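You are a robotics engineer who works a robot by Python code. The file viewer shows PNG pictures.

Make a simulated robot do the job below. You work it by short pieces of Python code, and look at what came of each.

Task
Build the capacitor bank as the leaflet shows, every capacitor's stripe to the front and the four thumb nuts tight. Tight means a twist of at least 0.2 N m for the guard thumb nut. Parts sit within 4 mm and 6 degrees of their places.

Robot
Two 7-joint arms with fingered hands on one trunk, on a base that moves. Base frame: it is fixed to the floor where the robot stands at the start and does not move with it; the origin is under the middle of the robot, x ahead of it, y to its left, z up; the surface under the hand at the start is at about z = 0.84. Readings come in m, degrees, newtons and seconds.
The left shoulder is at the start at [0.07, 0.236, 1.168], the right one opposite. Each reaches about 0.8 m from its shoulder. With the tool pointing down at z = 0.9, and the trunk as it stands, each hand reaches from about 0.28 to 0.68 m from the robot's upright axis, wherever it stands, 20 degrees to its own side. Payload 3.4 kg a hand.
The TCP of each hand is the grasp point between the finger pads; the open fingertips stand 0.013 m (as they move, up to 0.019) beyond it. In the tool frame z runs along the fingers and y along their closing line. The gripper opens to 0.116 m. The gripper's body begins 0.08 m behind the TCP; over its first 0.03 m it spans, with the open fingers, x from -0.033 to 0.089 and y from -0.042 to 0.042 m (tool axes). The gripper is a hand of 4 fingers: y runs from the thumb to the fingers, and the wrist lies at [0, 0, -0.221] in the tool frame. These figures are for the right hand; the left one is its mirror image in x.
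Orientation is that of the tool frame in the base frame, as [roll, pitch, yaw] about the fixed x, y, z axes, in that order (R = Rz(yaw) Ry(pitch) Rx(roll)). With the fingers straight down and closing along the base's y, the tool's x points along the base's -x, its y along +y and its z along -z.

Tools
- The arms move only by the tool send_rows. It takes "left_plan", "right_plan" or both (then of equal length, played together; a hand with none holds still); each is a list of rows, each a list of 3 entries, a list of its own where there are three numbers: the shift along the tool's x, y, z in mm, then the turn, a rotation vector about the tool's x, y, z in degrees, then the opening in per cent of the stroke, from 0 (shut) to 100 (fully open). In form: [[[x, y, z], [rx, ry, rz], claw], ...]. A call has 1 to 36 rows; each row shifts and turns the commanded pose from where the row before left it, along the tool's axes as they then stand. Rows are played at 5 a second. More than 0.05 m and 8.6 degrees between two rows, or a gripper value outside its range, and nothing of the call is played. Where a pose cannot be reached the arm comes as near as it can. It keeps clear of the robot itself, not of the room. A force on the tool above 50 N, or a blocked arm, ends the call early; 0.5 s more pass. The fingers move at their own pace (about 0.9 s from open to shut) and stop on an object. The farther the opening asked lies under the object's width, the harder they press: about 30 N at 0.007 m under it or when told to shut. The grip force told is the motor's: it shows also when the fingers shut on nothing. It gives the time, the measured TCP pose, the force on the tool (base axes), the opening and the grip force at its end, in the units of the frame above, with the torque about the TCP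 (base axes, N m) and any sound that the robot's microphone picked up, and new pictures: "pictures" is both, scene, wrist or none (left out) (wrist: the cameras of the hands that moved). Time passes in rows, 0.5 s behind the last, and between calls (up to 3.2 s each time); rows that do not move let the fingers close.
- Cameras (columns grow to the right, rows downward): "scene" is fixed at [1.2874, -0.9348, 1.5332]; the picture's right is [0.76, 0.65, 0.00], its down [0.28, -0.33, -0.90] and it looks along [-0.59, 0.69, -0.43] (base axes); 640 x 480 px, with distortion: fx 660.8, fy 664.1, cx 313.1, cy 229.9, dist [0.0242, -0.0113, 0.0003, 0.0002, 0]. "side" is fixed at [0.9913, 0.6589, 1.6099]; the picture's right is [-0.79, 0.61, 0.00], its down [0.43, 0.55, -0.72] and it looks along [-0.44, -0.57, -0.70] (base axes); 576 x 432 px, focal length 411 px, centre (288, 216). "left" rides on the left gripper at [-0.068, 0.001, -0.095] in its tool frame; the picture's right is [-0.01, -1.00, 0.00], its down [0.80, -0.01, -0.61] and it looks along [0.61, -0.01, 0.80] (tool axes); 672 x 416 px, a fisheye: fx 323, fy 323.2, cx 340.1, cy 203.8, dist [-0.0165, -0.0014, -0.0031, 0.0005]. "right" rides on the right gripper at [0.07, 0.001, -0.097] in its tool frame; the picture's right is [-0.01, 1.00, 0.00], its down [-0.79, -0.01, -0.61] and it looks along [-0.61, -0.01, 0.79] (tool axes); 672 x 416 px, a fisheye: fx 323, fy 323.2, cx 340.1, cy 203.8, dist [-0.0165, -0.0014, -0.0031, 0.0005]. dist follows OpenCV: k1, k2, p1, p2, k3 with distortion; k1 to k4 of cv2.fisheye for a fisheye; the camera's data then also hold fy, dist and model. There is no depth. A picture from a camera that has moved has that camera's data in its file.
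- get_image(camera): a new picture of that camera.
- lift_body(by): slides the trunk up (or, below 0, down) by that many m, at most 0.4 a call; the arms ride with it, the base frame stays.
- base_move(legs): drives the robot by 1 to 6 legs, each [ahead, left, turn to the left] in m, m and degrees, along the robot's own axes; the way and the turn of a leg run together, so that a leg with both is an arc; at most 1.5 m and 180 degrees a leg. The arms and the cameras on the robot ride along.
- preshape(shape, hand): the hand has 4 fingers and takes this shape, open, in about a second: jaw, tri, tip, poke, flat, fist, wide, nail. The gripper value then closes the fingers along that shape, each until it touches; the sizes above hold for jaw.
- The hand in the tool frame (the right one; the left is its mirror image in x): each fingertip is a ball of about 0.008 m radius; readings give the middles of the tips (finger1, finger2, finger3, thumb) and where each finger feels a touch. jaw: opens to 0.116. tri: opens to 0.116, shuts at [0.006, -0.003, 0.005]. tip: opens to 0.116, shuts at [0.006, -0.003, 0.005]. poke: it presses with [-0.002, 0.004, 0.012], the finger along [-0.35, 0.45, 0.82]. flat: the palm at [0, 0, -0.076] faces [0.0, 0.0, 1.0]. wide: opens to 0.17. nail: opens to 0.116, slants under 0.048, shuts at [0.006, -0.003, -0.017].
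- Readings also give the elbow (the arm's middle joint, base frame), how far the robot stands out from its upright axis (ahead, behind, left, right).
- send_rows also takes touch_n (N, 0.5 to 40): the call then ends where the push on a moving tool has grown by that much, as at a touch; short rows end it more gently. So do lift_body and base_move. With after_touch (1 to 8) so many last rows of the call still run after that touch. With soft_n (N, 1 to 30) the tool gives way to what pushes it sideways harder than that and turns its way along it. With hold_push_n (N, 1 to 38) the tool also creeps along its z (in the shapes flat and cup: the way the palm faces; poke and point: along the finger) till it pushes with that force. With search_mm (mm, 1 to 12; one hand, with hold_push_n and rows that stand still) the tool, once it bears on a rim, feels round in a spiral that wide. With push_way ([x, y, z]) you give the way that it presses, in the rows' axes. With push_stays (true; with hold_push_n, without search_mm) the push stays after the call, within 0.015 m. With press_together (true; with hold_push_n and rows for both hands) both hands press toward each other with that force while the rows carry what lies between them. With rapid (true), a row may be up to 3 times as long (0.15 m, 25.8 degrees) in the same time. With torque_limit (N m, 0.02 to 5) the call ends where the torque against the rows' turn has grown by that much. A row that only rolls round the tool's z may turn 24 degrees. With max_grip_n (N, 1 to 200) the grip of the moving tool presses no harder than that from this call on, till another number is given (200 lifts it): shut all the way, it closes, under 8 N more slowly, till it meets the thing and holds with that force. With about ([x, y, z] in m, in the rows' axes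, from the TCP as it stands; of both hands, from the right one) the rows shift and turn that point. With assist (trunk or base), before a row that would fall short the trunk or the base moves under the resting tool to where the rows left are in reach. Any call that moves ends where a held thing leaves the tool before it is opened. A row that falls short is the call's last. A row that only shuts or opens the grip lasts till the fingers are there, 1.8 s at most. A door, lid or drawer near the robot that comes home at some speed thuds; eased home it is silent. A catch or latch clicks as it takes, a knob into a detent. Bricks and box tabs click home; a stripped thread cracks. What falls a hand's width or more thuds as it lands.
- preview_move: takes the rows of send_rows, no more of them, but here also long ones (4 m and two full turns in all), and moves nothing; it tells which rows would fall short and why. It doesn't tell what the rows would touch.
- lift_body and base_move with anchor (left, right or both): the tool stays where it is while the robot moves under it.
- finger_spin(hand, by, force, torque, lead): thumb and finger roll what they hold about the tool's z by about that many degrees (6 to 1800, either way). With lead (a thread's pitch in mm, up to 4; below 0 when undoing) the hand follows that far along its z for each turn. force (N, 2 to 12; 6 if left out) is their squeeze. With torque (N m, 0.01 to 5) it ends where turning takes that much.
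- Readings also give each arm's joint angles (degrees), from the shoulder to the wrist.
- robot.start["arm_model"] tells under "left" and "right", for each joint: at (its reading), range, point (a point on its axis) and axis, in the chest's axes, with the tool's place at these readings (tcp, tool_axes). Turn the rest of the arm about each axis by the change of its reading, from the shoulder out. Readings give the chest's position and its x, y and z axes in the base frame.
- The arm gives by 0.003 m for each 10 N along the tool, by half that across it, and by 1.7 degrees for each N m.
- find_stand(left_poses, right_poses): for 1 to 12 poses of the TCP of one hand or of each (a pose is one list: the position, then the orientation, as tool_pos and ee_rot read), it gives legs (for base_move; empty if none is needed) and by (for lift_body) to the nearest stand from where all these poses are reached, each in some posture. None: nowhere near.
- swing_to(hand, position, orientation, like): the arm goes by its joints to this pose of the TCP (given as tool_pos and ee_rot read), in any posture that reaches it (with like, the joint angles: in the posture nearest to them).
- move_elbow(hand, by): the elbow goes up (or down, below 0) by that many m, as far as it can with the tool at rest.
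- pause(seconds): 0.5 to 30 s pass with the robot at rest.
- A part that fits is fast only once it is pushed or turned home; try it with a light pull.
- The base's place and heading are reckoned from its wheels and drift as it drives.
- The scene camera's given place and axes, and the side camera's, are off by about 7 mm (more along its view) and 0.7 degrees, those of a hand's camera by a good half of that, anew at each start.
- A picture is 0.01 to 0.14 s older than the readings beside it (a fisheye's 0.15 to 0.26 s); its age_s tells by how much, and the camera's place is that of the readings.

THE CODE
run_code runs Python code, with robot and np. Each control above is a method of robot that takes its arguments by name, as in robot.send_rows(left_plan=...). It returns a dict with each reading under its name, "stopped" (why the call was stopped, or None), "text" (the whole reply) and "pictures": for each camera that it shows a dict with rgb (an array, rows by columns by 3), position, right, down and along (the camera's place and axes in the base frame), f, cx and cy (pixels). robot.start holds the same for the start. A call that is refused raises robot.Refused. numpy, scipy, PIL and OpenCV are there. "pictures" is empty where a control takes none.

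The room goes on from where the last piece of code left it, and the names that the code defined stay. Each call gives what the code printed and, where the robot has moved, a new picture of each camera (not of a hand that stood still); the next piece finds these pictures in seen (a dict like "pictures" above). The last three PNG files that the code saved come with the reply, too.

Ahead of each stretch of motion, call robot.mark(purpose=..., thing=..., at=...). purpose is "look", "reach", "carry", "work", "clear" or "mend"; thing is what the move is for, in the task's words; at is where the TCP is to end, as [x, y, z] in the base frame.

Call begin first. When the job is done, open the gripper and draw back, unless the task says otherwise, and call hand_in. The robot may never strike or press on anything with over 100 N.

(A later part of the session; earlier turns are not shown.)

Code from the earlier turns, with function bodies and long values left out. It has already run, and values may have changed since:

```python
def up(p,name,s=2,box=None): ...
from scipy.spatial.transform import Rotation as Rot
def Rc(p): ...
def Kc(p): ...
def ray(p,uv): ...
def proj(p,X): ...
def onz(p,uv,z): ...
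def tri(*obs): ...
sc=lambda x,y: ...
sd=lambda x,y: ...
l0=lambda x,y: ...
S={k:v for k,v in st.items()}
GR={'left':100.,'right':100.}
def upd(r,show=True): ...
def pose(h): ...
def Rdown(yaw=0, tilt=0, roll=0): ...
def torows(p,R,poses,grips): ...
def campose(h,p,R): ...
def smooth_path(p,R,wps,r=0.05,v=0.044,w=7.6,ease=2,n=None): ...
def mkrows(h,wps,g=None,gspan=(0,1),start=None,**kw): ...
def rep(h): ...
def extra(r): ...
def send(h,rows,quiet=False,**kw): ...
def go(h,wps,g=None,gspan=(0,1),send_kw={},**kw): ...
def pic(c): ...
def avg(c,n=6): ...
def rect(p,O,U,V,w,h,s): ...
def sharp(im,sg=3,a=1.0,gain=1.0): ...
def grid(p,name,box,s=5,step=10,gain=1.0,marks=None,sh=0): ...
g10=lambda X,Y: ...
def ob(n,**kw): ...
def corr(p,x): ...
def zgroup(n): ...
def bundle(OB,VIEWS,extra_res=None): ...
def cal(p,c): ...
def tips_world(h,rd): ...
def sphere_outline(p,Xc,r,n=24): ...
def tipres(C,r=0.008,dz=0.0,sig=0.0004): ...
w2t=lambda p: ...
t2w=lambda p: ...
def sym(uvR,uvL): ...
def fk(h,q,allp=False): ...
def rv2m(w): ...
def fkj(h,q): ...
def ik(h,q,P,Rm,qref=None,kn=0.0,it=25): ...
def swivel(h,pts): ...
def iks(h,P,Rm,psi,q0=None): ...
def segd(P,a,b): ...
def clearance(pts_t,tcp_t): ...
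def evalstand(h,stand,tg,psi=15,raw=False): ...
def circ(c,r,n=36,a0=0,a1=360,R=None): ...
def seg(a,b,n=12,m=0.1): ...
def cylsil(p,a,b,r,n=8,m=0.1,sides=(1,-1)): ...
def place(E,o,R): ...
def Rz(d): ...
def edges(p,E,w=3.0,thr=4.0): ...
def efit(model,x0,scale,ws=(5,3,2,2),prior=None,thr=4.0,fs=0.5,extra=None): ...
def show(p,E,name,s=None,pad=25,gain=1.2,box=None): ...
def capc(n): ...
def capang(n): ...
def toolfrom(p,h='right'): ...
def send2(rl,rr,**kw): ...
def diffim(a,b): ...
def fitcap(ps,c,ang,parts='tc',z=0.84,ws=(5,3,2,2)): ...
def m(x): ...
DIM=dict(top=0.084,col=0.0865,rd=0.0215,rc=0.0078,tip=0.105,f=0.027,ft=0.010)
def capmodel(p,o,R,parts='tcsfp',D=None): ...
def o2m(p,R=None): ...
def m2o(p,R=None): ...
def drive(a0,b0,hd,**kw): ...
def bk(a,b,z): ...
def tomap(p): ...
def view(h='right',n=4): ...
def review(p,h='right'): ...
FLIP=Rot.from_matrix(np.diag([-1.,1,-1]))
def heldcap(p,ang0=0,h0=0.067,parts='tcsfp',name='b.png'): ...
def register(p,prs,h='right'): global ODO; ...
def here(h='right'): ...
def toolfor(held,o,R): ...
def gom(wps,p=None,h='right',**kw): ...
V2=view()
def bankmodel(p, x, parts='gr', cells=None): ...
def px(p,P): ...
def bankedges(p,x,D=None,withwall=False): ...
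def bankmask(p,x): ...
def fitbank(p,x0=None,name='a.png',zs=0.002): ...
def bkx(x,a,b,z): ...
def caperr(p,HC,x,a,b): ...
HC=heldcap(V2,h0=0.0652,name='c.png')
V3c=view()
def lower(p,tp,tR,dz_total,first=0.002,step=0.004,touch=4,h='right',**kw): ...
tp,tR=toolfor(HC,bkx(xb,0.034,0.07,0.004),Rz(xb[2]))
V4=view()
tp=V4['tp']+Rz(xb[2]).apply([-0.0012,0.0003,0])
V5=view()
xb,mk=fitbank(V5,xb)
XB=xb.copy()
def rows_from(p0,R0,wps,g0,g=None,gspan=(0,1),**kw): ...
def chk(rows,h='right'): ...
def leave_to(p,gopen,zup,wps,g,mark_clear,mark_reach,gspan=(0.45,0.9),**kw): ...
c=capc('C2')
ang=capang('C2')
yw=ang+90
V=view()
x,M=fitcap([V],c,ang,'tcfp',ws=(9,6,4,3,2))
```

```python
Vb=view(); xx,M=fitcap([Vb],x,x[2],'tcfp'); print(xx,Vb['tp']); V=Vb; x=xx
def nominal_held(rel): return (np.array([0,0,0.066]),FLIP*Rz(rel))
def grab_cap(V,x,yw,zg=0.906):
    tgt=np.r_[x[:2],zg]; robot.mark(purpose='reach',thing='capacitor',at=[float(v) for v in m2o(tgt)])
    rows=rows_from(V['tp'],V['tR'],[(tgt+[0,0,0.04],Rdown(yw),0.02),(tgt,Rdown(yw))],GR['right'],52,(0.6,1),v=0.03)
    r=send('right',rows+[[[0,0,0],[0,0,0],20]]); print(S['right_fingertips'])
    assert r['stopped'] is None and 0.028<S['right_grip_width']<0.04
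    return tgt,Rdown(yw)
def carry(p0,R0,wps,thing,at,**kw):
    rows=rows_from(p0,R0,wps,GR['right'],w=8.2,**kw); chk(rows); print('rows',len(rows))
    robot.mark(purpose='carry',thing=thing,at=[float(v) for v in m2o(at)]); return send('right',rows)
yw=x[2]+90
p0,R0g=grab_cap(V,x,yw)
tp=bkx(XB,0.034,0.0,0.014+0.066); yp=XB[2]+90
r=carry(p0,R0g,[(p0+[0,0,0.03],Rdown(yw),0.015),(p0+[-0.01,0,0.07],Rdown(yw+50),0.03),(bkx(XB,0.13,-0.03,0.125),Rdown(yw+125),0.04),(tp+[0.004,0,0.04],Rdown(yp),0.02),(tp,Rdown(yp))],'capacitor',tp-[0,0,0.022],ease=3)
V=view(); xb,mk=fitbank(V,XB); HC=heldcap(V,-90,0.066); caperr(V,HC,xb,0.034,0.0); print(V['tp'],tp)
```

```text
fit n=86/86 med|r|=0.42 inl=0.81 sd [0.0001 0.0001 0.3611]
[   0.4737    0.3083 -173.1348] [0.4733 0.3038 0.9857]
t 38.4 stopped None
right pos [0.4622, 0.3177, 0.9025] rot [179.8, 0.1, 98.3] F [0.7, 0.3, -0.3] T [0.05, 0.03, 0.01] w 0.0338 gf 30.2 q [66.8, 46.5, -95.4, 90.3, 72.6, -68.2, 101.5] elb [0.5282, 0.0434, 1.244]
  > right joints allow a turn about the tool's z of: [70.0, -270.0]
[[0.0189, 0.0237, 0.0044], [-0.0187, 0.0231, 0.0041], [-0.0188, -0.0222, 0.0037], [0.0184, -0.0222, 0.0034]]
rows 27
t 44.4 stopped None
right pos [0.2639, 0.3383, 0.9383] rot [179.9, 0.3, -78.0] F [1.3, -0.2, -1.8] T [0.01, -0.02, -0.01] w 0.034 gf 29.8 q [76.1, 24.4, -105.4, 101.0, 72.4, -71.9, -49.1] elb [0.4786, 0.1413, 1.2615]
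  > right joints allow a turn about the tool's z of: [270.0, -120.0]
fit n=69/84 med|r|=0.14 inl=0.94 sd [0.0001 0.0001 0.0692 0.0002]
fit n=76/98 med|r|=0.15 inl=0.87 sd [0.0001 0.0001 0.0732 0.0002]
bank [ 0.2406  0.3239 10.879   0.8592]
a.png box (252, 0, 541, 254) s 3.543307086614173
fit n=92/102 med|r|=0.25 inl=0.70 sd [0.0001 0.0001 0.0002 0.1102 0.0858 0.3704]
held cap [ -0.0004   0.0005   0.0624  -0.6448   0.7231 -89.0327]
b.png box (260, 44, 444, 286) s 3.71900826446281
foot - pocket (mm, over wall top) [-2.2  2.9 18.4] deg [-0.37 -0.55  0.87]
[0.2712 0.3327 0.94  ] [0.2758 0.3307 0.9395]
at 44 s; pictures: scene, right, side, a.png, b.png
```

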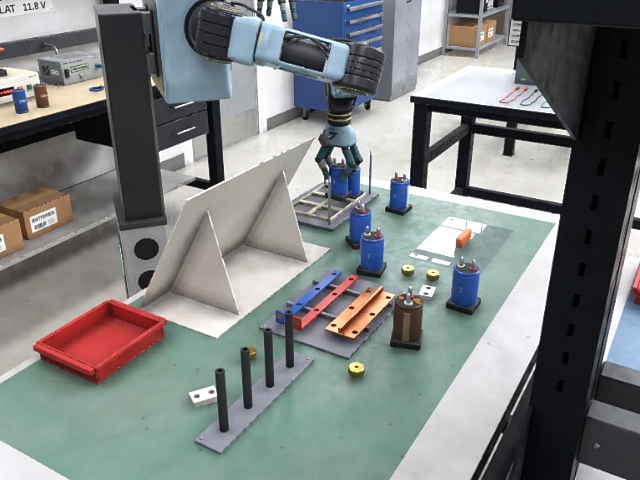

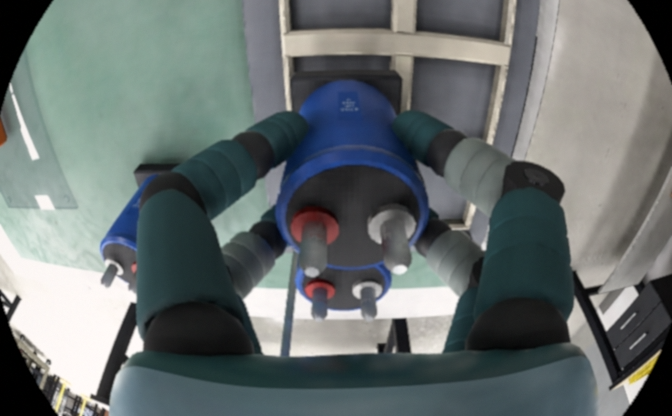

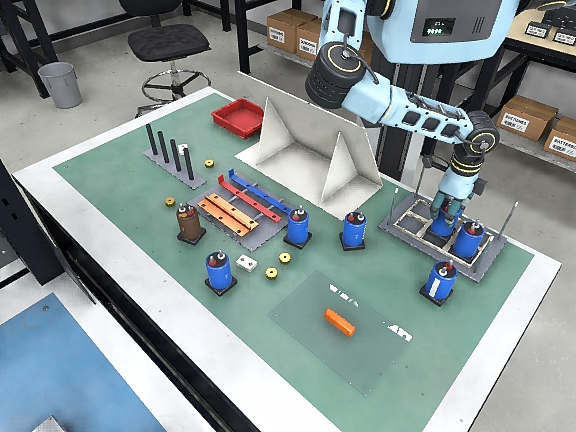

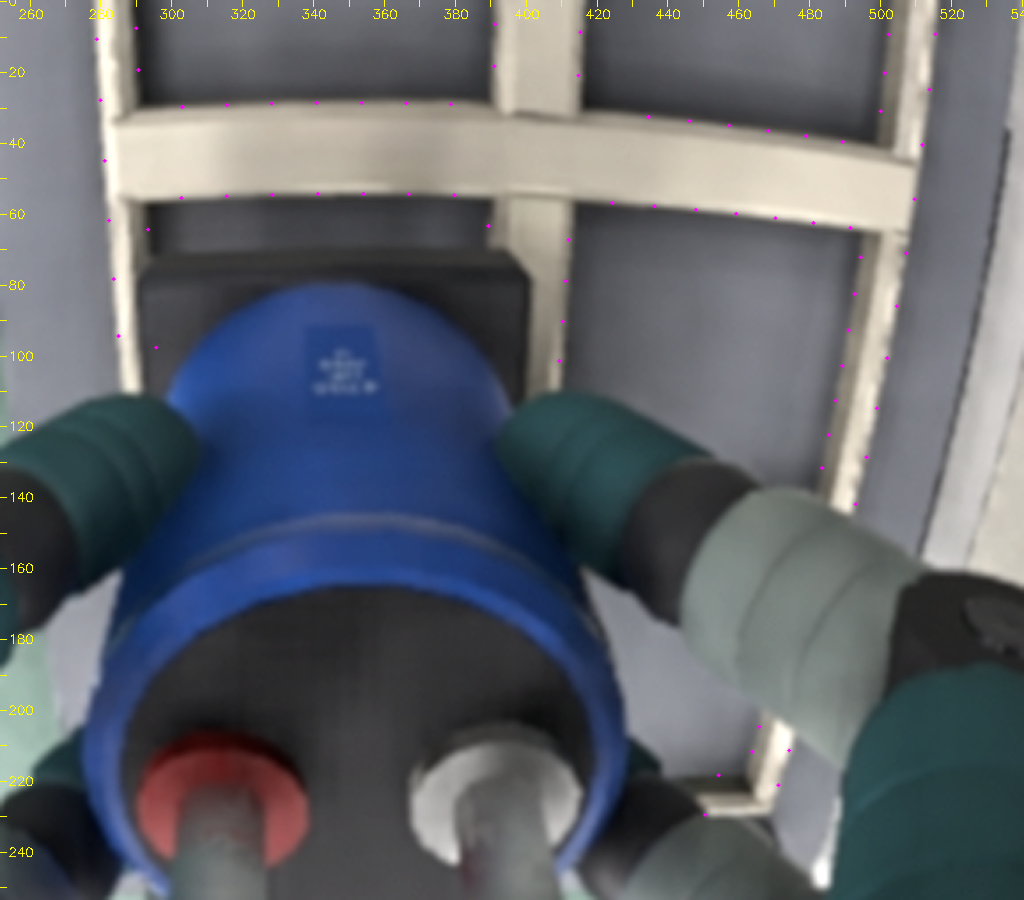

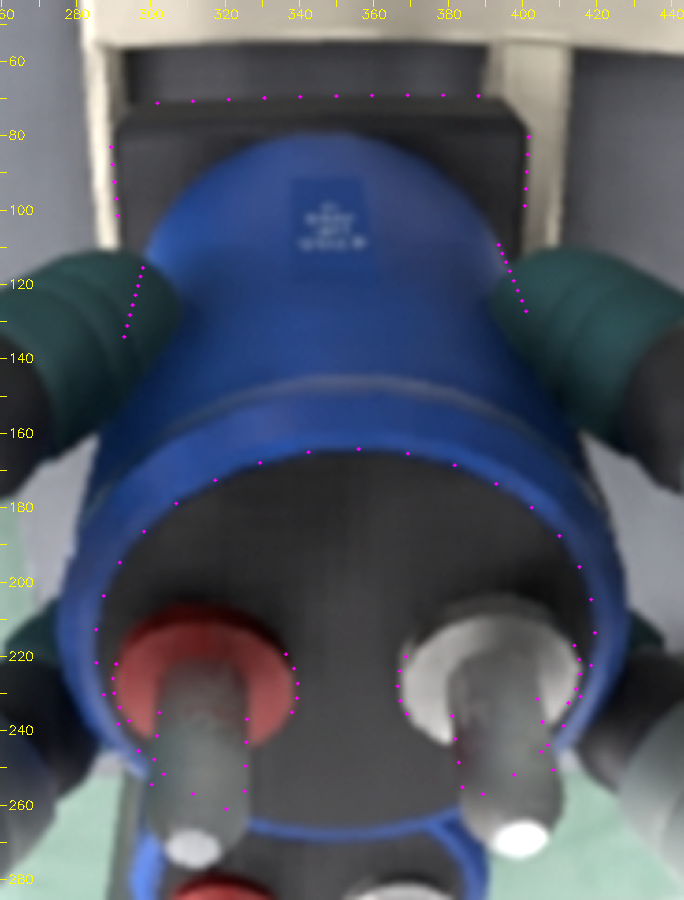

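```python
def approach(V,HC,xb,a,b,zf=0.004,short=0.0009):
    tp,tR=toolfor(HC,bkx(xb,a,b,zf),Rz(xb[2])); d=tp-V['tp']; n=np.linalg.norm(d[:2]); tp[:2]-=d[:2]/max(n,1e-6)*min(short,0.35*n)
    r=gom([(tp+[0,0,0.006],tR,0.004),(tp,tR)],V,v=0.012,ease=1)
    V=view(); xb,mk=fitbank(V,xb); e,er=caperr(V,HC,xb,a,b); return V,xb,e,er
def insert(V,HC,xb,a,b,e,gain=0.7):
    tp,tR=toolfor(HC,bkx(xb,a,b,0.0),Rz(xb[2])); tp=V['tp']+(tp-V['tp'])*gain
    r=lower(V,tp,tR,e[2]/1000+0.008+0.003,first=0.001,touch=6)
    V=view(); xb,mk=fitbank(V,xb); e,er=caperr(V,HC,xb,a,b); return V,xb,e,er
V,xb,e,er=approach(V,HC,xb,0.034,0.0)
if max(abs(e[:2]))<3 and e[2]>1.5: V,xb,e,er=insert(V,HC,xb,0.034,0.0,e)
```

```text
t 45.7 stopped None
right pos [0.2662, 0.3351, 0.9235] rot [179.7, 0.3, -78.8] F [0.0, 0.4, -2.0] T [-0.01, 0.02, 0.02] w 0.0342 gf 30.3 q [74.5, 24.7, -106.2, 100.2, 70.9, -70.3, -48.6] elb [0.4782, 0.1384, 1.2534]
  > right joints allow a turn about the tool's z of: [270.0, -120.0]
fit n=63/81 med|r|=0.28 inl=0.87 sd [0.0001 0.0001 0.0806 0.0002]
fit n=68/88 med|r|=0.28 inl=0.85 sd [0.0001 0.0001 0.0927 0.0002]
bank [ 0.2412  0.3229 11.1192  0.8594]
a.png box (247, 0, 555, 259) s 3.474903474903475
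foot - pocket (mm, over wall top) [-0.5 -0.4  4. ] deg [-0.25 -0.26 -0.18]
t 47.4 stopped stopped in row 5 (right hand): the force on the tool changed by as much as was asked; the commanded pose now lies on the row's line, as far along as the tool got
right pos [0.2671, 0.3346, 0.9137] rot [179.6, 0.7, -78.7] F [0.7, 0.9, 0.7] T [0.03, -0.08, 0.04] w 0.0343 gf 30.3 q [73.3, 24.4, -106.6, 99.0, 69.9, -69.2, -48.9] elb [0.4756, 0.1388, 1.2479]
  > right joints allow a turn about the tool's z of: [270.0, -120.0]
  > stopped in row 5 (right hand): the force on the tool changed by as much as was asked; the commanded pose now lies on the row's line, as far along as the tool got
sank mm 9.8
fit n=59/73 med|r|=0.25 inl=0.90 sd [0.0001 0.0001 0.0778 0.0002]
fit n=64/86 med|r|=0.29 inl=0.86 sd [0.0001 0.0001 0.093  0.0002]
bank [ 0.2399  0.3216 11.1736  0.8592]
a.png box (242, 0, 565, 279) s 3.225806451612903
foot - pocket (mm, over wall top) [-0.8 -0.  -6.6] deg [ 0.11 -0.11 -0.2 ]
at 47 s; pictures: scene, right, side, a.png
```

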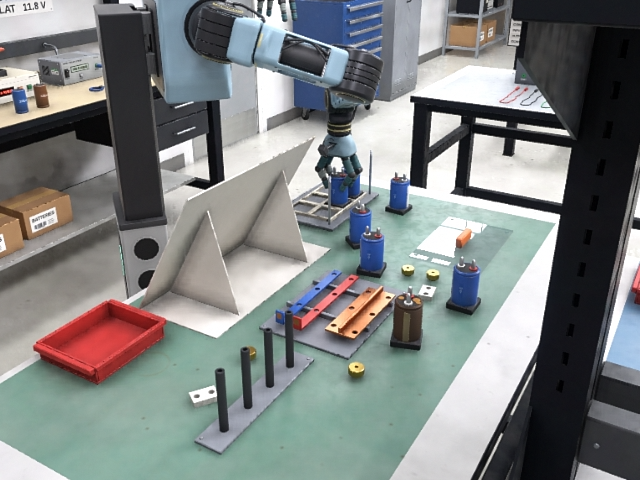

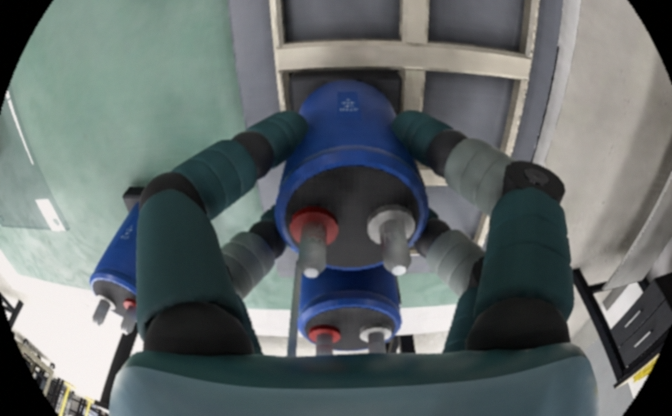

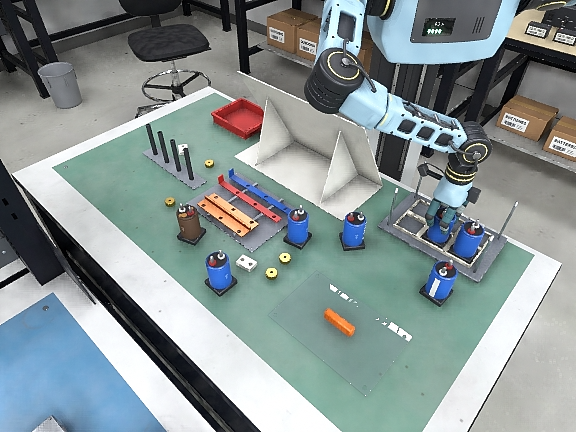

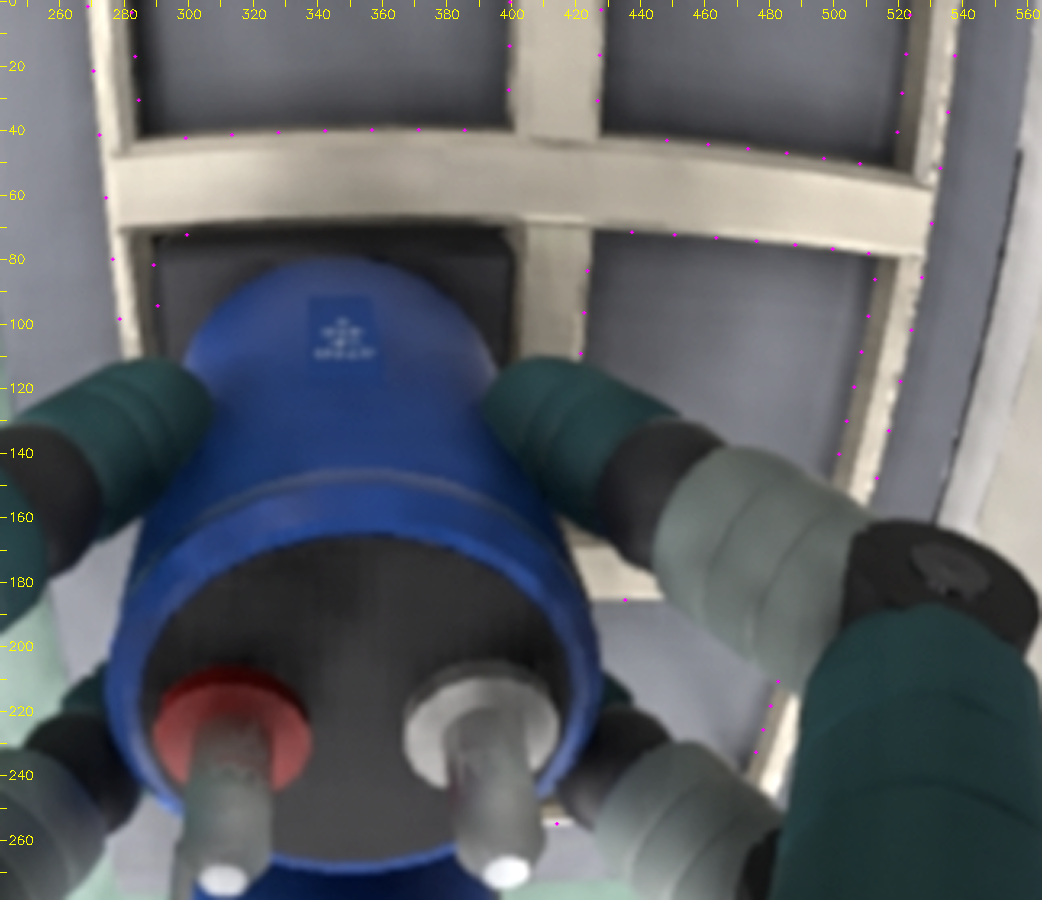

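```python
def handspheres(g):
    yt=0.008+0.058*g/100; L=[]
    for sx in(-1,1):
        for sy in(-1,1):
            yk=0.034+0.4*yt
            for f in np.linspace(0,1,4): L.append((sx*0.019,sy*(yt+(yk-yt)*f),0.005-0.045*f,0.008+0.005*f))
            for f in(0.5,1): L.append((sx*0.019,sy*(yk+(0.03-yk)*f),-0.04-0.04*f,0.013))
    L+=[(0,0,-0.10,0.05),(0,0,-0.14,0.045),(0,0,-0.18,0.045),(0,0,-0.221,0.06),(0.074,0,-0.098,0.02),(0.05,0,-0.11,0.02),(-0.045,0,-0.105,0.022)]
    return np.array(L)
LEAF=t2w(np.array([[a,b,z] for b in np.linspace(-0.365,0.058,43) for a,z in zip(np.linspace(0.24,0.386,30),np.linspace(0.845,1.104,30))]))
def rodpts(): return np.array([bkx(XB,a,b,z) for a in(-0.071,0.071) for b in(-0.115,0.115) for z in np.linspace(0,0.116,24)])
from scipy.spatial import cKDTree
def pathclear(p0,R0,rows,obs=None):
    obs=obs or dict(leaf=LEAF,rods=rodpts()); out={}
    p,R=np.array(p0),R0; P=[]
    for d,w,g in rows:
        for _ in range(2):
            H=handspheres(g); P.append(np.c_[p+R.apply(np.array(d)/2000*(_+1))+(R*Rot.from_rotvec(np.radians(w)/2*(_+1))).apply(H[:,:3]),H[:,3]])
        p=p+R.apply(np.array(d)/1000); R=R*Rot.from_rotvec(np.radians(w))
    P=np.array(P)
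    for k,o in obs.items():
        d=cKDTree(o).query(P[...,:3].reshape(-1,3))[0].reshape(P.shape[:2])-P[...,3]; i=np.unravel_index(d.argmin(),d.shape); out[k]=(round(d.min()*1000),int(i[0]//2),int(i[1]))
    print('clearance mm,row,sphere',out); return out
def leave_to(p,gopen,zup,wps,g,mark_clear,mark_reach,gspan=(0.45,0.9),dry=False,**kw):
    rows=rows_from(p['tp'],p['tR'],[(np.r_[p['tp'][:2],zup],p['tR'],0.02)]+wps,gopen,g,gspan,w=8.2,**kw); chk(rows)
    cl=pathclear(p['tp'],p['tR'],rows); print('rows',len(rows))
    if dry: return rows
    assert cl['leaf'][0]>20
    robot.mark(purpose='clear',thing=mark_clear,at=[float(v) for v in m2o(np.r_[p['tp'][:2],zup])])
    send('right',[[[0,0,0],[0,0,0],gopen]],quiet=True)
    robot.mark(purpose='reach',thing=mark_reach[0],at=[float(v) for v in m2o(mark_reach[1])])
    return send('right',rows)
XB=np.array([0.2415,0.3235,11.0,0.8592])
c=capc('C3'); ang=capang('C3'); yw=ang
r=leave_to(V,42,1.0,[(t2w([0.42,0.22,1.02]),Rdown(15),0.05),(np.r_[c[:2],1.01],Rdown(yw+4),0.02),(np.r_[c[:2],0.985],Rdown(yw))],62,'capacitor',('capacitor',np.r_[c[:2],0.907]))
V=view(); x,M=fitcap([V],c,ang,'tcfp',ws=(9,6,4,3,2)); print(x,V['tp']); show(V,M[0][1],'a.png')
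```

```text
clearance mm,row,sphere {'leaf': (53, 18, 24), 'rods': (42, 13, 12)}
rows 20
t 53.7 stopped None
right pos [0.438, 0.2164, 0.9814] rot [-179.8, -0.2, 149.2] F [-0.6, -0.2, -0.6] T [-0.01, -0.03, -0.01] w 0.0719 gf 0.1 q [72.8, 69.4, -96.5, 123.2, 72.3, -74.6, 59.2] elb [0.5529, -0.0513, 1.2882]
  > right joints allow a turn about the tool's z of: [110.0, -230.0]
fit n=86/86 med|r|=0.25 inl=0.92 sd [0.0001 0.0001 0.2602]
[  0.4414   0.2069 -29.5486] [0.4437 0.2091 0.9827]
a.png box (275, 18, 406, 176) s 5.69620253164557
at 54 s; pictures: scene, right, side, a.png
```

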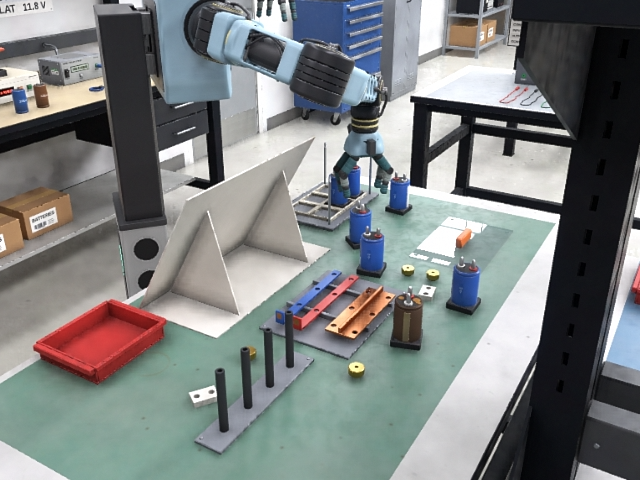

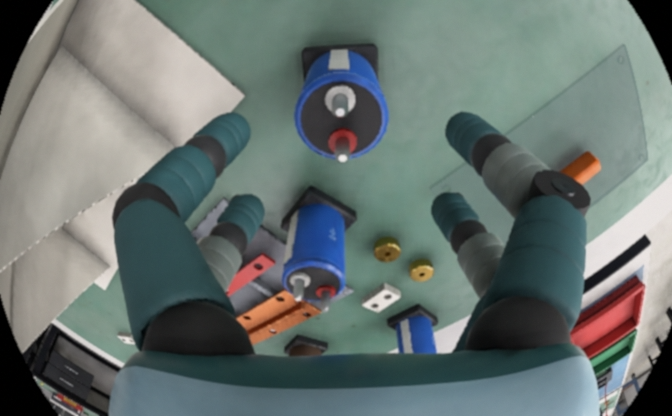

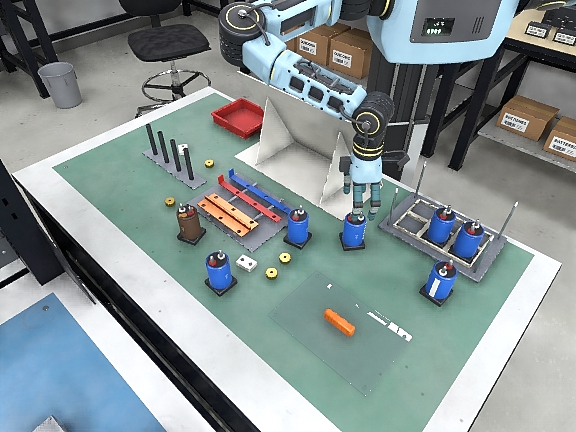

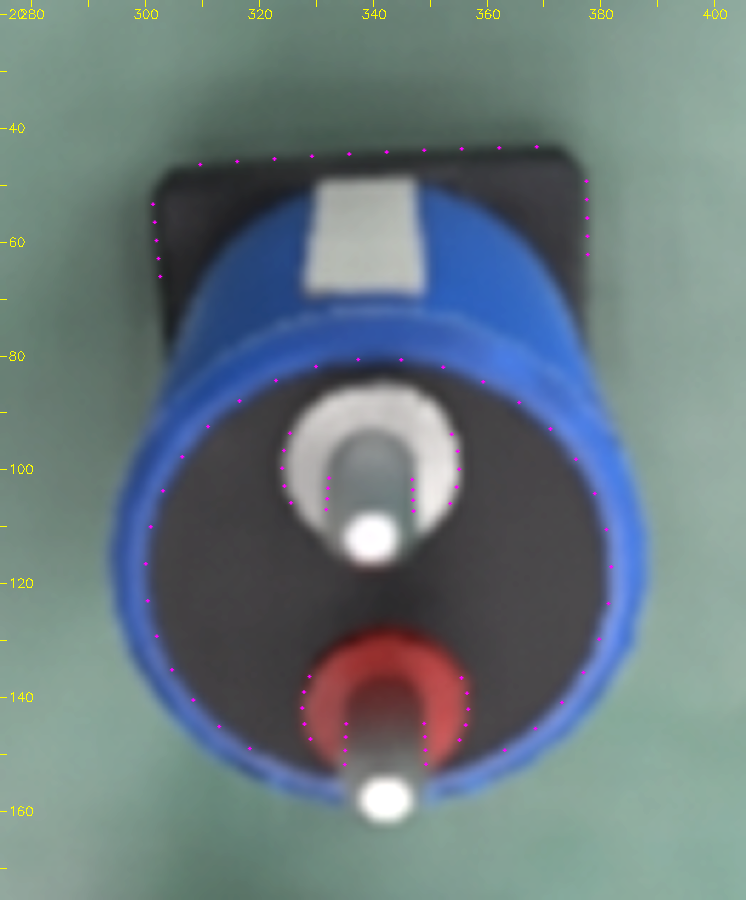

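```python
def carry(p0,R0,wps,thing,at,**kw):
    rows=rows_from(p0,R0,wps,GR['right'],w=8.2,**kw); chk(rows); print('rows',len(rows)); cl=pathclear(p0,R0,rows); assert cl['leaf'][0]>20
    robot.mark(purpose='carry',thing=thing,at=[float(v) for v in m2o(at)]); return send('right',rows)
yw=x[2]-8; yp=XB[2]-8
p0=np.r_[x[:2],0.919]; tp=bkx(XB,0.034,-0.07,0.016+0.078)
wps=[(p0+[0,0,0.13],Rdown(yw+5),0.04),(tp+[0.002,-0.001,0.13],Rdown(yp),0.035),(tp+[0.002,-0.001,0],Rdown(yp))]
pathclear(p0,Rdown(yw),rows_from(p0,Rdown(yw),wps,30))
p0,R0g=grab_cap(V,x,yw,0.919)
r=carry(p0,R0g,wps,'capacitor',tp-[0,0,0.023],ease=3)
V=view(); xb,mk=fitbank(V,XB); HC=heldcap(V,8,0.077); caperr(V,HC,xb,0.034,-0.07); print(V['tp'],tp)
```

```text
clearance mm,row,sphere {'leaf': (38, 5, 3), 'rods': (11, 12, 2)}
t 56.1 stopped None
right pos [0.4347, 0.215, 0.9166] rot [180.0, 0.0, 143.7] F [-0.6, 0.1, 0.4] T [0.02, 0.0, 0.0] w 0.0332 gf 21.0 q [68.7, 64.8, -102.6, 117.2, 65.6, -66.8, 66.7] elb [0.5504, -0.0378, 1.2686]
  > right joints allow a turn about the tool's z of: [110.0, -240.0]
[[0.0189, 0.0216, 0.0045], [-0.0188, 0.0244, 0.0038], [-0.0197, -0.0241, 0.0041], [0.0195, -0.022, 0.0027]]
rows 13
clearance mm,row,sphere {'leaf': (41, 5, 3), 'rods': (11, 12, 2)}
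t 59.3 stopped None
right pos [0.28, 0.2643, 0.9525] rot [-179.8, 0.0, -175.8] F [-0.4, 0.6, -2.6] T [-0.01, 0.03, 0.01] w 0.0333 gf 30.0 q [71.8, 38.3, -102.0, 119.6, 65.5, -77.7, 53.2] elb [0.5154, 0.0801, 1.2526]
  > right joints allow a turn about the tool's z of: [160.0, -230.0]
fit n=33/46 med|r|=0.07 inl=0.88 sd [0.0001 0.0002 0.0804 0.0003]
fit n=35/56 med|r|=0.08 inl=0.86 sd [0.0001 0.0001 0.0824 0.0003]
bank [ 0.2427  0.325  10.9656  0.8588]
a.png box (248, 0, 609, 89) s 3.3240997229916895
fit n=93/102 med|r|=0.56 inl=0.57 sd [0.0002 0.0001 0.0003 0.1297 0.1408 0.2447]
held cap [-0.0007 -0.0003  0.0774 -0.7976  3.8406  5.2151]
b.png box (262, 28, 433, 272) s 3.6885245901639343
foot - pocket (mm, over wall top) [-6.1 -2.7 18. ] deg [-0.56  3.78 -2.81]
[0.2882 0.2606 0.954 ] [0.2882 0.2613 0.9532]
at 59 s; pictures: scene, right, side, a.png, b.png
```

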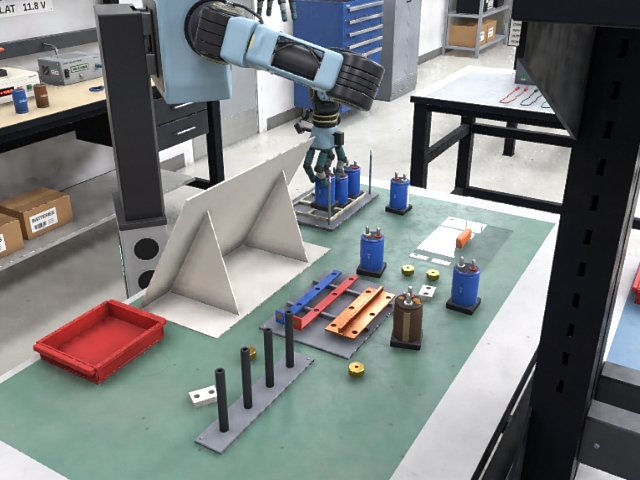

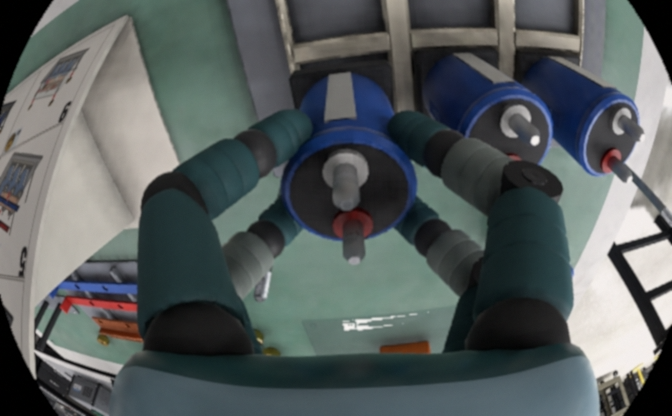

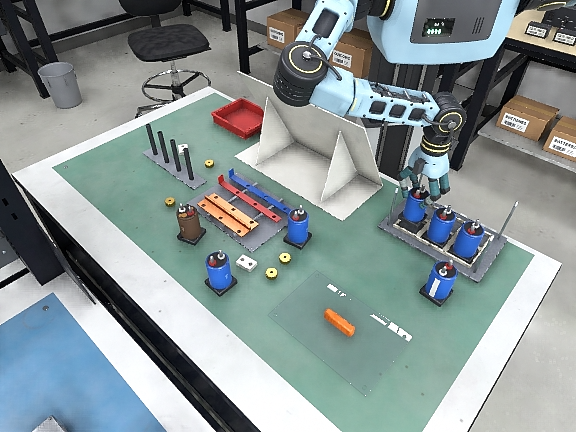

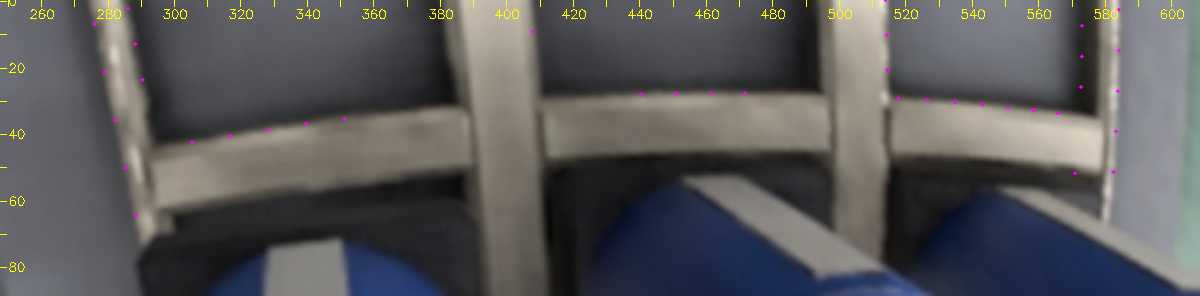

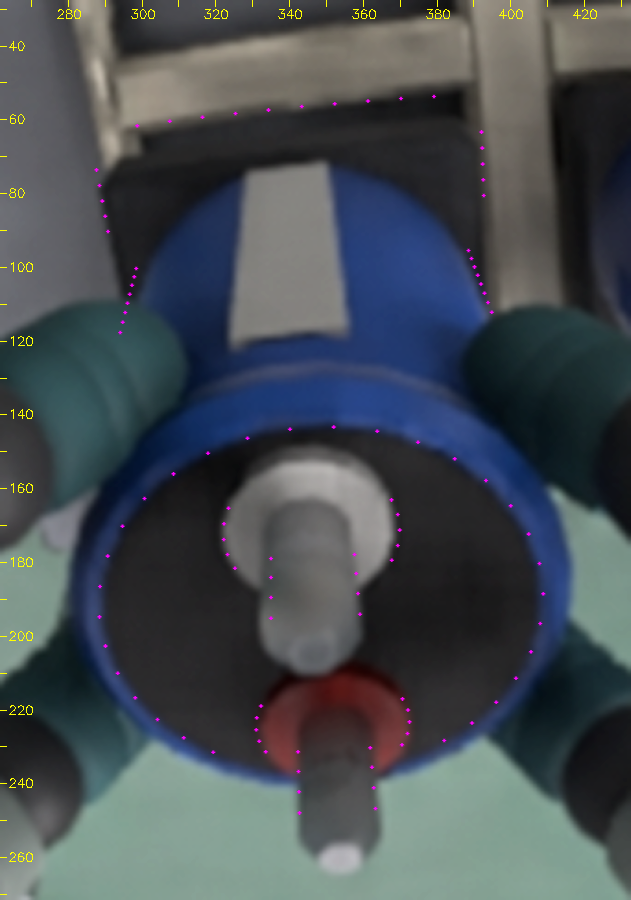

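```python
def capmodel2(p,o,R,parts,D=None):
    E=[capmodel(p,o,R,parts,D)]; D=D or DIM
    v=R.inv().apply(p['position']-o); az=np.degrees(np.arctan2(v[1],v[0]))
    if 'a' in parts:
        for a0,a1 in((-55,-20),(20,55)): E.append(place(circ([0,0,D['ft']],D.get('ra',0.025),9,az+a0,az+a1),o,R))
    if 'w' in parts and abs(abs(az)-180)<40:
        for s_ in(-1,1): E.append(place(seg([-0.0255,s_*D.get('sw',0.006),0.02],[-0.0255,s_*D.get('sw',0.006),0.06],8,0),o,R))
    return np.vstack(E)
def heldcap(p,ang0=0,h0=0.077,name='b.png',y0=None):
    def po(y):
        R=FLIP*Rot.from_euler('xy',y[3:5],degrees=True)*Rz(y[5]); return np.array([y[0],y[1],0])+R.apply([0,0,-y[2]]),R
    def m(y,parts):
        o,R=po(y); return [(p,capmodel2(p,p['tp']+p['tR'].apply(o),p['tR']*R,parts))]
    y=efit(lambda y:m(y,'tcpaw'),[0,0,h0,-0.7,0.4,ang0] if y0 is None else y0,[1e-3]*3+[1]*3,(9,6,4,3),prior=[.003,.003,.002,2,2,6])
    y=efit(lambda y:m(y,'tcpawf'),y,[1e-3]*3+[1]*3,(2,1.5),prior=[.003,.003,.002,2,2,6],thr=2.0)
    print('held cap',y)
    if name: show(p,m(y,'tcpawf')[0][1],name)
    return po(y)
heldcap(V2,0,0.0652,'a.png'); print('before: [-0.0002  0.0004  0.0653 -0.8485  0.4362 -0.6054]')
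HC=heldcap(V,8,0.077); caperr(V,HC,xb,0.034,-0.07)
```

```text
fit n=106/100 med|r|=0.36 inl=0.76 sd [0.0001 0.     0.0001 0.0929 0.0848 0.2226]
fit n=120/120 med|r|=0.35 inl=0.72 sd [0.0001 0.     0.0001 0.0789 0.0965 0.2708]
held cap [-0.0005  0.0004  0.0655 -0.8432 -0.0489 -0.4736]
a.png box (261, 44, 442, 297) s 3.5573122529644268
before: [-0.0002  0.0004  0.0653 -0.8485  0.4362 -0.6054]
fit n=104/100 med|r|=0.32 inl=0.81 sd [0.0001 0.     0.0002 0.0928 0.0887 0.2226]
fit n=106/120 med|r|=0.27 inl=0.83 sd [0.0001 0.     0.0002 0.0915 0.0965 0.2839]
held cap [-0.0021 -0.0002  0.0787 -0.4207  0.7639  6.5156]
b.png box (264, 36, 432, 272) s 3.8135593220338984
foot - pocket (mm, over wall top) [-0.5 -2.9 16.6] deg [-0.45  0.69 -1.51]
at 59 s; pictures: a.png, b.png
```

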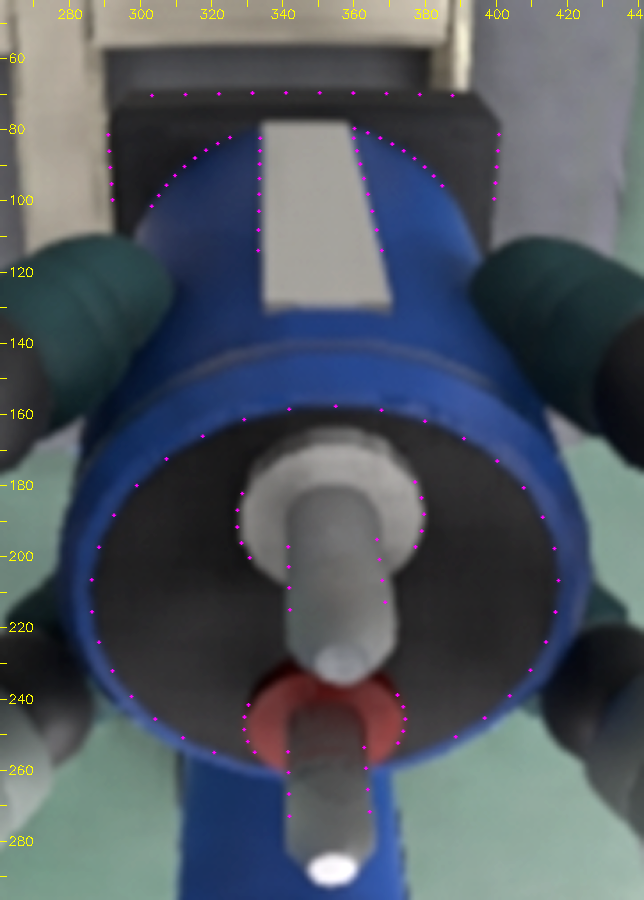

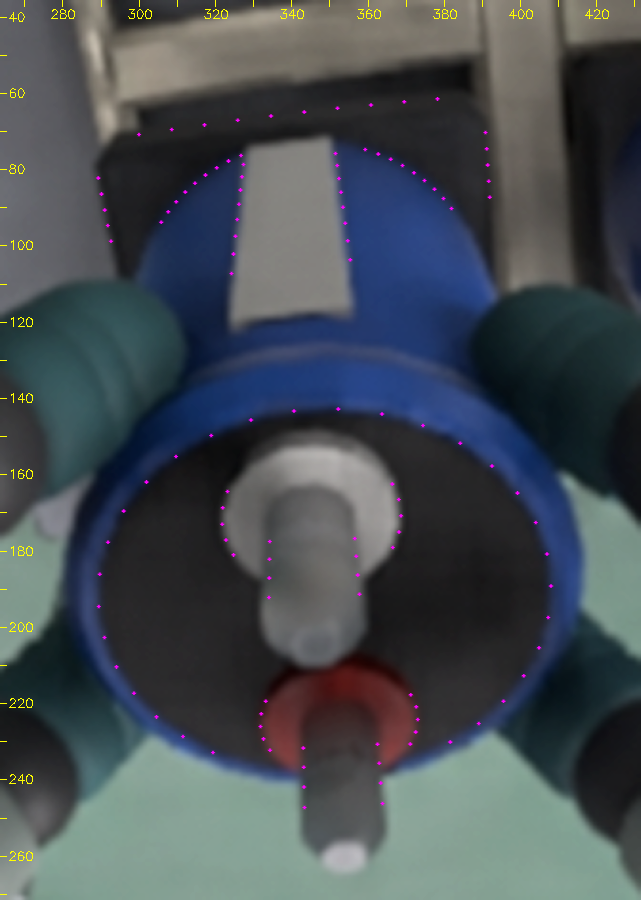

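```python
Rq=FLIP*Rot.from_euler('xy',[-0.8485,0.4362],degrees=True)*Rz(-0.6054); oq=np.array([-0.0002,0.0004,0])+Rq.apply([0,0,-0.0653])
y=efit(lambda y:[(V2,capmodel2(V2,V2['tp']+V2['tR'].apply(oq),V2['tR']*Rq,'caw',dict(DIM,ra=y[0],sw=y[1])))],[0.025,0.006],[1e-3,1e-3],(3,2)); print(y); DIM.update(ra=y[0],sw=y[1])
HC=heldcap(V,6.5,0.0785,None); caperr(V,HC,xb,0.034,-0.07)
V,xb,e,er=approach(V,HC,xb,0.034,-0.07)
if max(abs(e[:2]))<3 and e[2]>1.5: V,xb,e,er=insert(V,HC,xb,0.034,-0.07,e)
```

```text
fit n=54/54 med|r|=0.23 inl=0.83 sd [0.0001 0.0001]
[0.0243 0.0057]
fit n=105/100 med|r|=0.18 inl=0.82 sd [0.0001 0.     0.0002 0.0913 0.0901 0.1745]
fit n=112/120 med|r|=0.15 inl=0.88 sd [0.0001 0.     0.0002 0.0905 0.0873 0.1865]
held cap [-0.0018 -0.0002  0.0784 -0.433   1.338   6.6045]
foot - pocket (mm, over wall top) [-1.6 -2.8 16.9] deg [-0.39  1.26 -1.42]
t 60.4 stopped None
right pos [0.2839, 0.2658, 0.9408] rot [179.4, 1.3, -174.3] F [-0.5, 0.8, -1.2] T [0.01, 0.01, 0.0] w 0.0333 gf 29.7 q [70.7, 37.5, -103.5, 118.5, 62.3, -76.7, 52.6] elb [0.5136, 0.0838, 1.2456]
  > right joints allow a turn about the tool's z of: [180.0, -230.0]
fit n=33/52 med|r|=0.12 inl=0.79 sd [0.0001 0.0001 0.0757 0.0007]
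fit n=36/60 med|r|=0.07 inl=0.89 sd [0.0001 0.0001 0.0768 0.0003]
bank [ 0.2425  0.323  11.1111  0.8595]
a.png box (241, 0, 620, 88) s 3.1662269129287597
foot - pocket (mm, over wall top) [ 1.9 -1.3  2.8] deg [ 0.1   0.04 -0.03]
t 62.1 stopped stopped in row 5 (right hand): the force on the tool changed by as much as was asked; the commanded pose now lies on the row's line, as far along as the tool got
right pos [0.281, 0.2669, 0.9295] rot [179.6, 1.1, -174.4] F [-1.6, -1.3, -0.4] T [-0.09, 0.07, -0.01] w 0.0334 gf 29.9 q [70.5, 36.6, -104.9, 116.9, 62.0, -75.2, 52.6] elb [0.5083, 0.0888, 1.246]
  > right joints allow a turn about the tool's z of: [180.0, -230.0]
  > stopped in row 5 (right hand): the force on the tool changed by as much as was asked; the commanded pose now lies on the row's line, as far along as the tool got
sank mm 11.3
fit n=45/61 med|r|=0.13 inl=0.69 sd [0.0001 0.0002 0.071  0.0004]
fit n=37/62 med|r|=0.11 inl=0.86 sd [0.0001 0.0001 0.0728 0.0005]
bank [ 0.2437  0.3265 11.0341  0.8525]
a.png box (241, 0, 624, 87) s 3.133159268929504
foot - pocket (mm, over wall top) [-0.7 -1.6 -0.8] deg [ 0.11  0.21 -0.08]
at 62 s; pictures: scene, right, side, a.png
```

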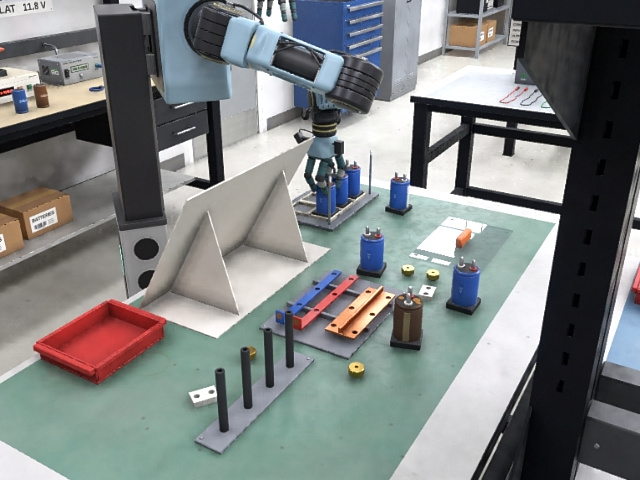

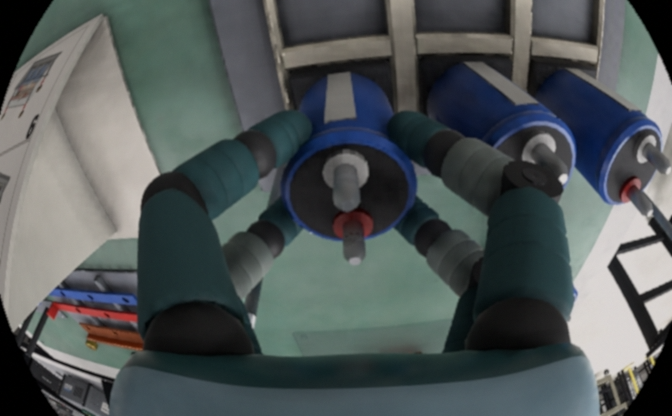

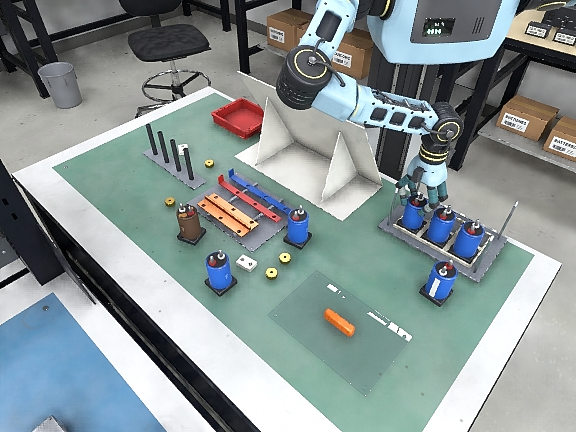

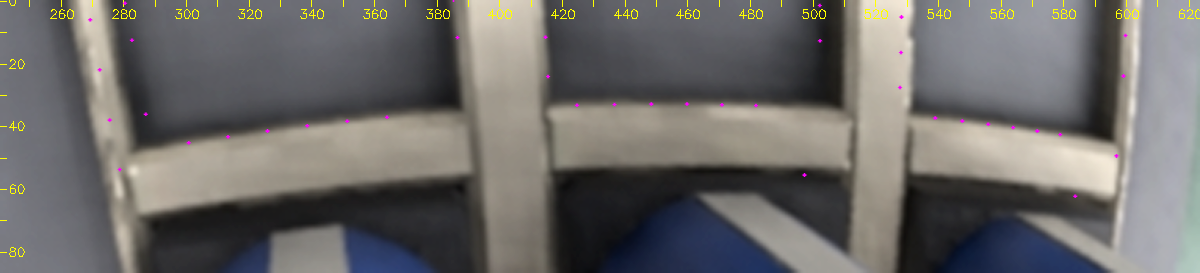

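```python
import io,contextlib
def quiet(f,*a,**k):
    with contextlib.redirect_stdout(io.StringIO()): return f(*a,**k)
def score(p,E,tol=0.7,w=2,thr=4):
    q,n,ok=edges(p,E,w,thr); r=((proj(p,E[:,:3])-q)*n).sum(1); return int((ok&(abs(r)<tol)).sum())
def bankmask(p,x):
    E,Wp,N=bankedges(p,x,withwall=True); c=px(p,Wp); d=px(p,N); uv=proj(p,E[:,:3])
    return (c[:,0]-c[:,2]>9)&(c[:,0]>90)&(d[:,2]-d[:,0]>-2)&(d[:,2]-d[:,0]<25)&(abs(d[:,1]-d[:,0])<8)&(uv[:,1]>3)
def fitbank(p,x0=None,name='a.png',zs=0.0007):
    x0=XB if x0 is None else x0; best=None
    for d in[(0,0),(.002,.002),(-.002,.002),(.002,-.002),(-.002,-.002)]:
        x=np.array([x0[0]+d[0],x0[1]+d[1],x0[2],XB[3]])
        try:
            for ws in((4,3),(3,2),(1.5,)):
                mk=bankmask(p,x); x=quiet(efit,lambda x:[(p,bankedges(p,x)[mk])],x,[1e-3,1e-3,1,1e-3],ws,prior=[.02,.02,1,zs])
        except Exception as ex: continue
        mk=bankmask(p,x); sc_=score(p,bankedges(p,x)[mk])
        if best is None or sc_>best[0]: best=(sc_,x,mk)
    print('bank',best[1],'inliers',best[0],'of',best[2].sum())
    if name: show(p,bankedges(p,best[1])[best[2]],name)
    return best[1],best[2]
xb,mk=fitbank(V,name='b.png'); e,er=caperr(V,HC,xb,0.034,-0.07); assert e[2]<-5.5
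c=capc('C1'); ang=capang('C1'); yw=ang+90
r=leave_to(V,39,1.01,[(t2w([0.44,0.30,1.02]),Rdown(-60),0.05),(np.r_[c[:2],1.015],Rdown(yw+4),0.02),(np.r_[c[:2],0.985],Rdown(yw))],62,'capacitor',('capacitor',np.r_[c[:2],0.917]))
V=view(); x,M=fitcap([V],c,ang,'tcfp',ws=(9,6,4,3,2)); print(x,V['tp']); show(V,M[0][1],'a.png')
```

```text
bank [ 0.2429  0.3248 11.0108  0.859 ] inliers 39 of 61
b.png box (238, 0, 629, 126) s 3.0690537084398977
foot - pocket (mm, over wall top) [ 0.4 -0.1 -7.3] deg [ 0.11  0.21 -0.05]
clearance mm,row,sphere {'leaf': (82, 1, 3), 'rods': (11, 0, 3)}
rows 15
t 66.7 stopped None
right pos [0.3868, 0.4366, 0.9857] rot [180.0, 0.4, 96.8] F [-0.2, -0.6, -0.2] T [0.02, 0.0, 0.03] w 0.0696 gf 0.1 q [72.9, 22.5, -86.2, 71.4, 75.7, -82.6, 104.4] elb [0.4694, 0.1441, 1.2551]
  > right joints allow a turn about the tool's z of: [70.0, -270.0]
fit n=86/86 med|r|=0.39 inl=0.91 sd [0.0001 0.0001 0.3953]
[   0.4007    0.4296 -172.8947] [0.3997 0.4287 0.9863]
a.png box (281, 16, 412, 170) s 5.8441558441558445
at 67 s; pictures: scene, right, side, b.png, a.png
```

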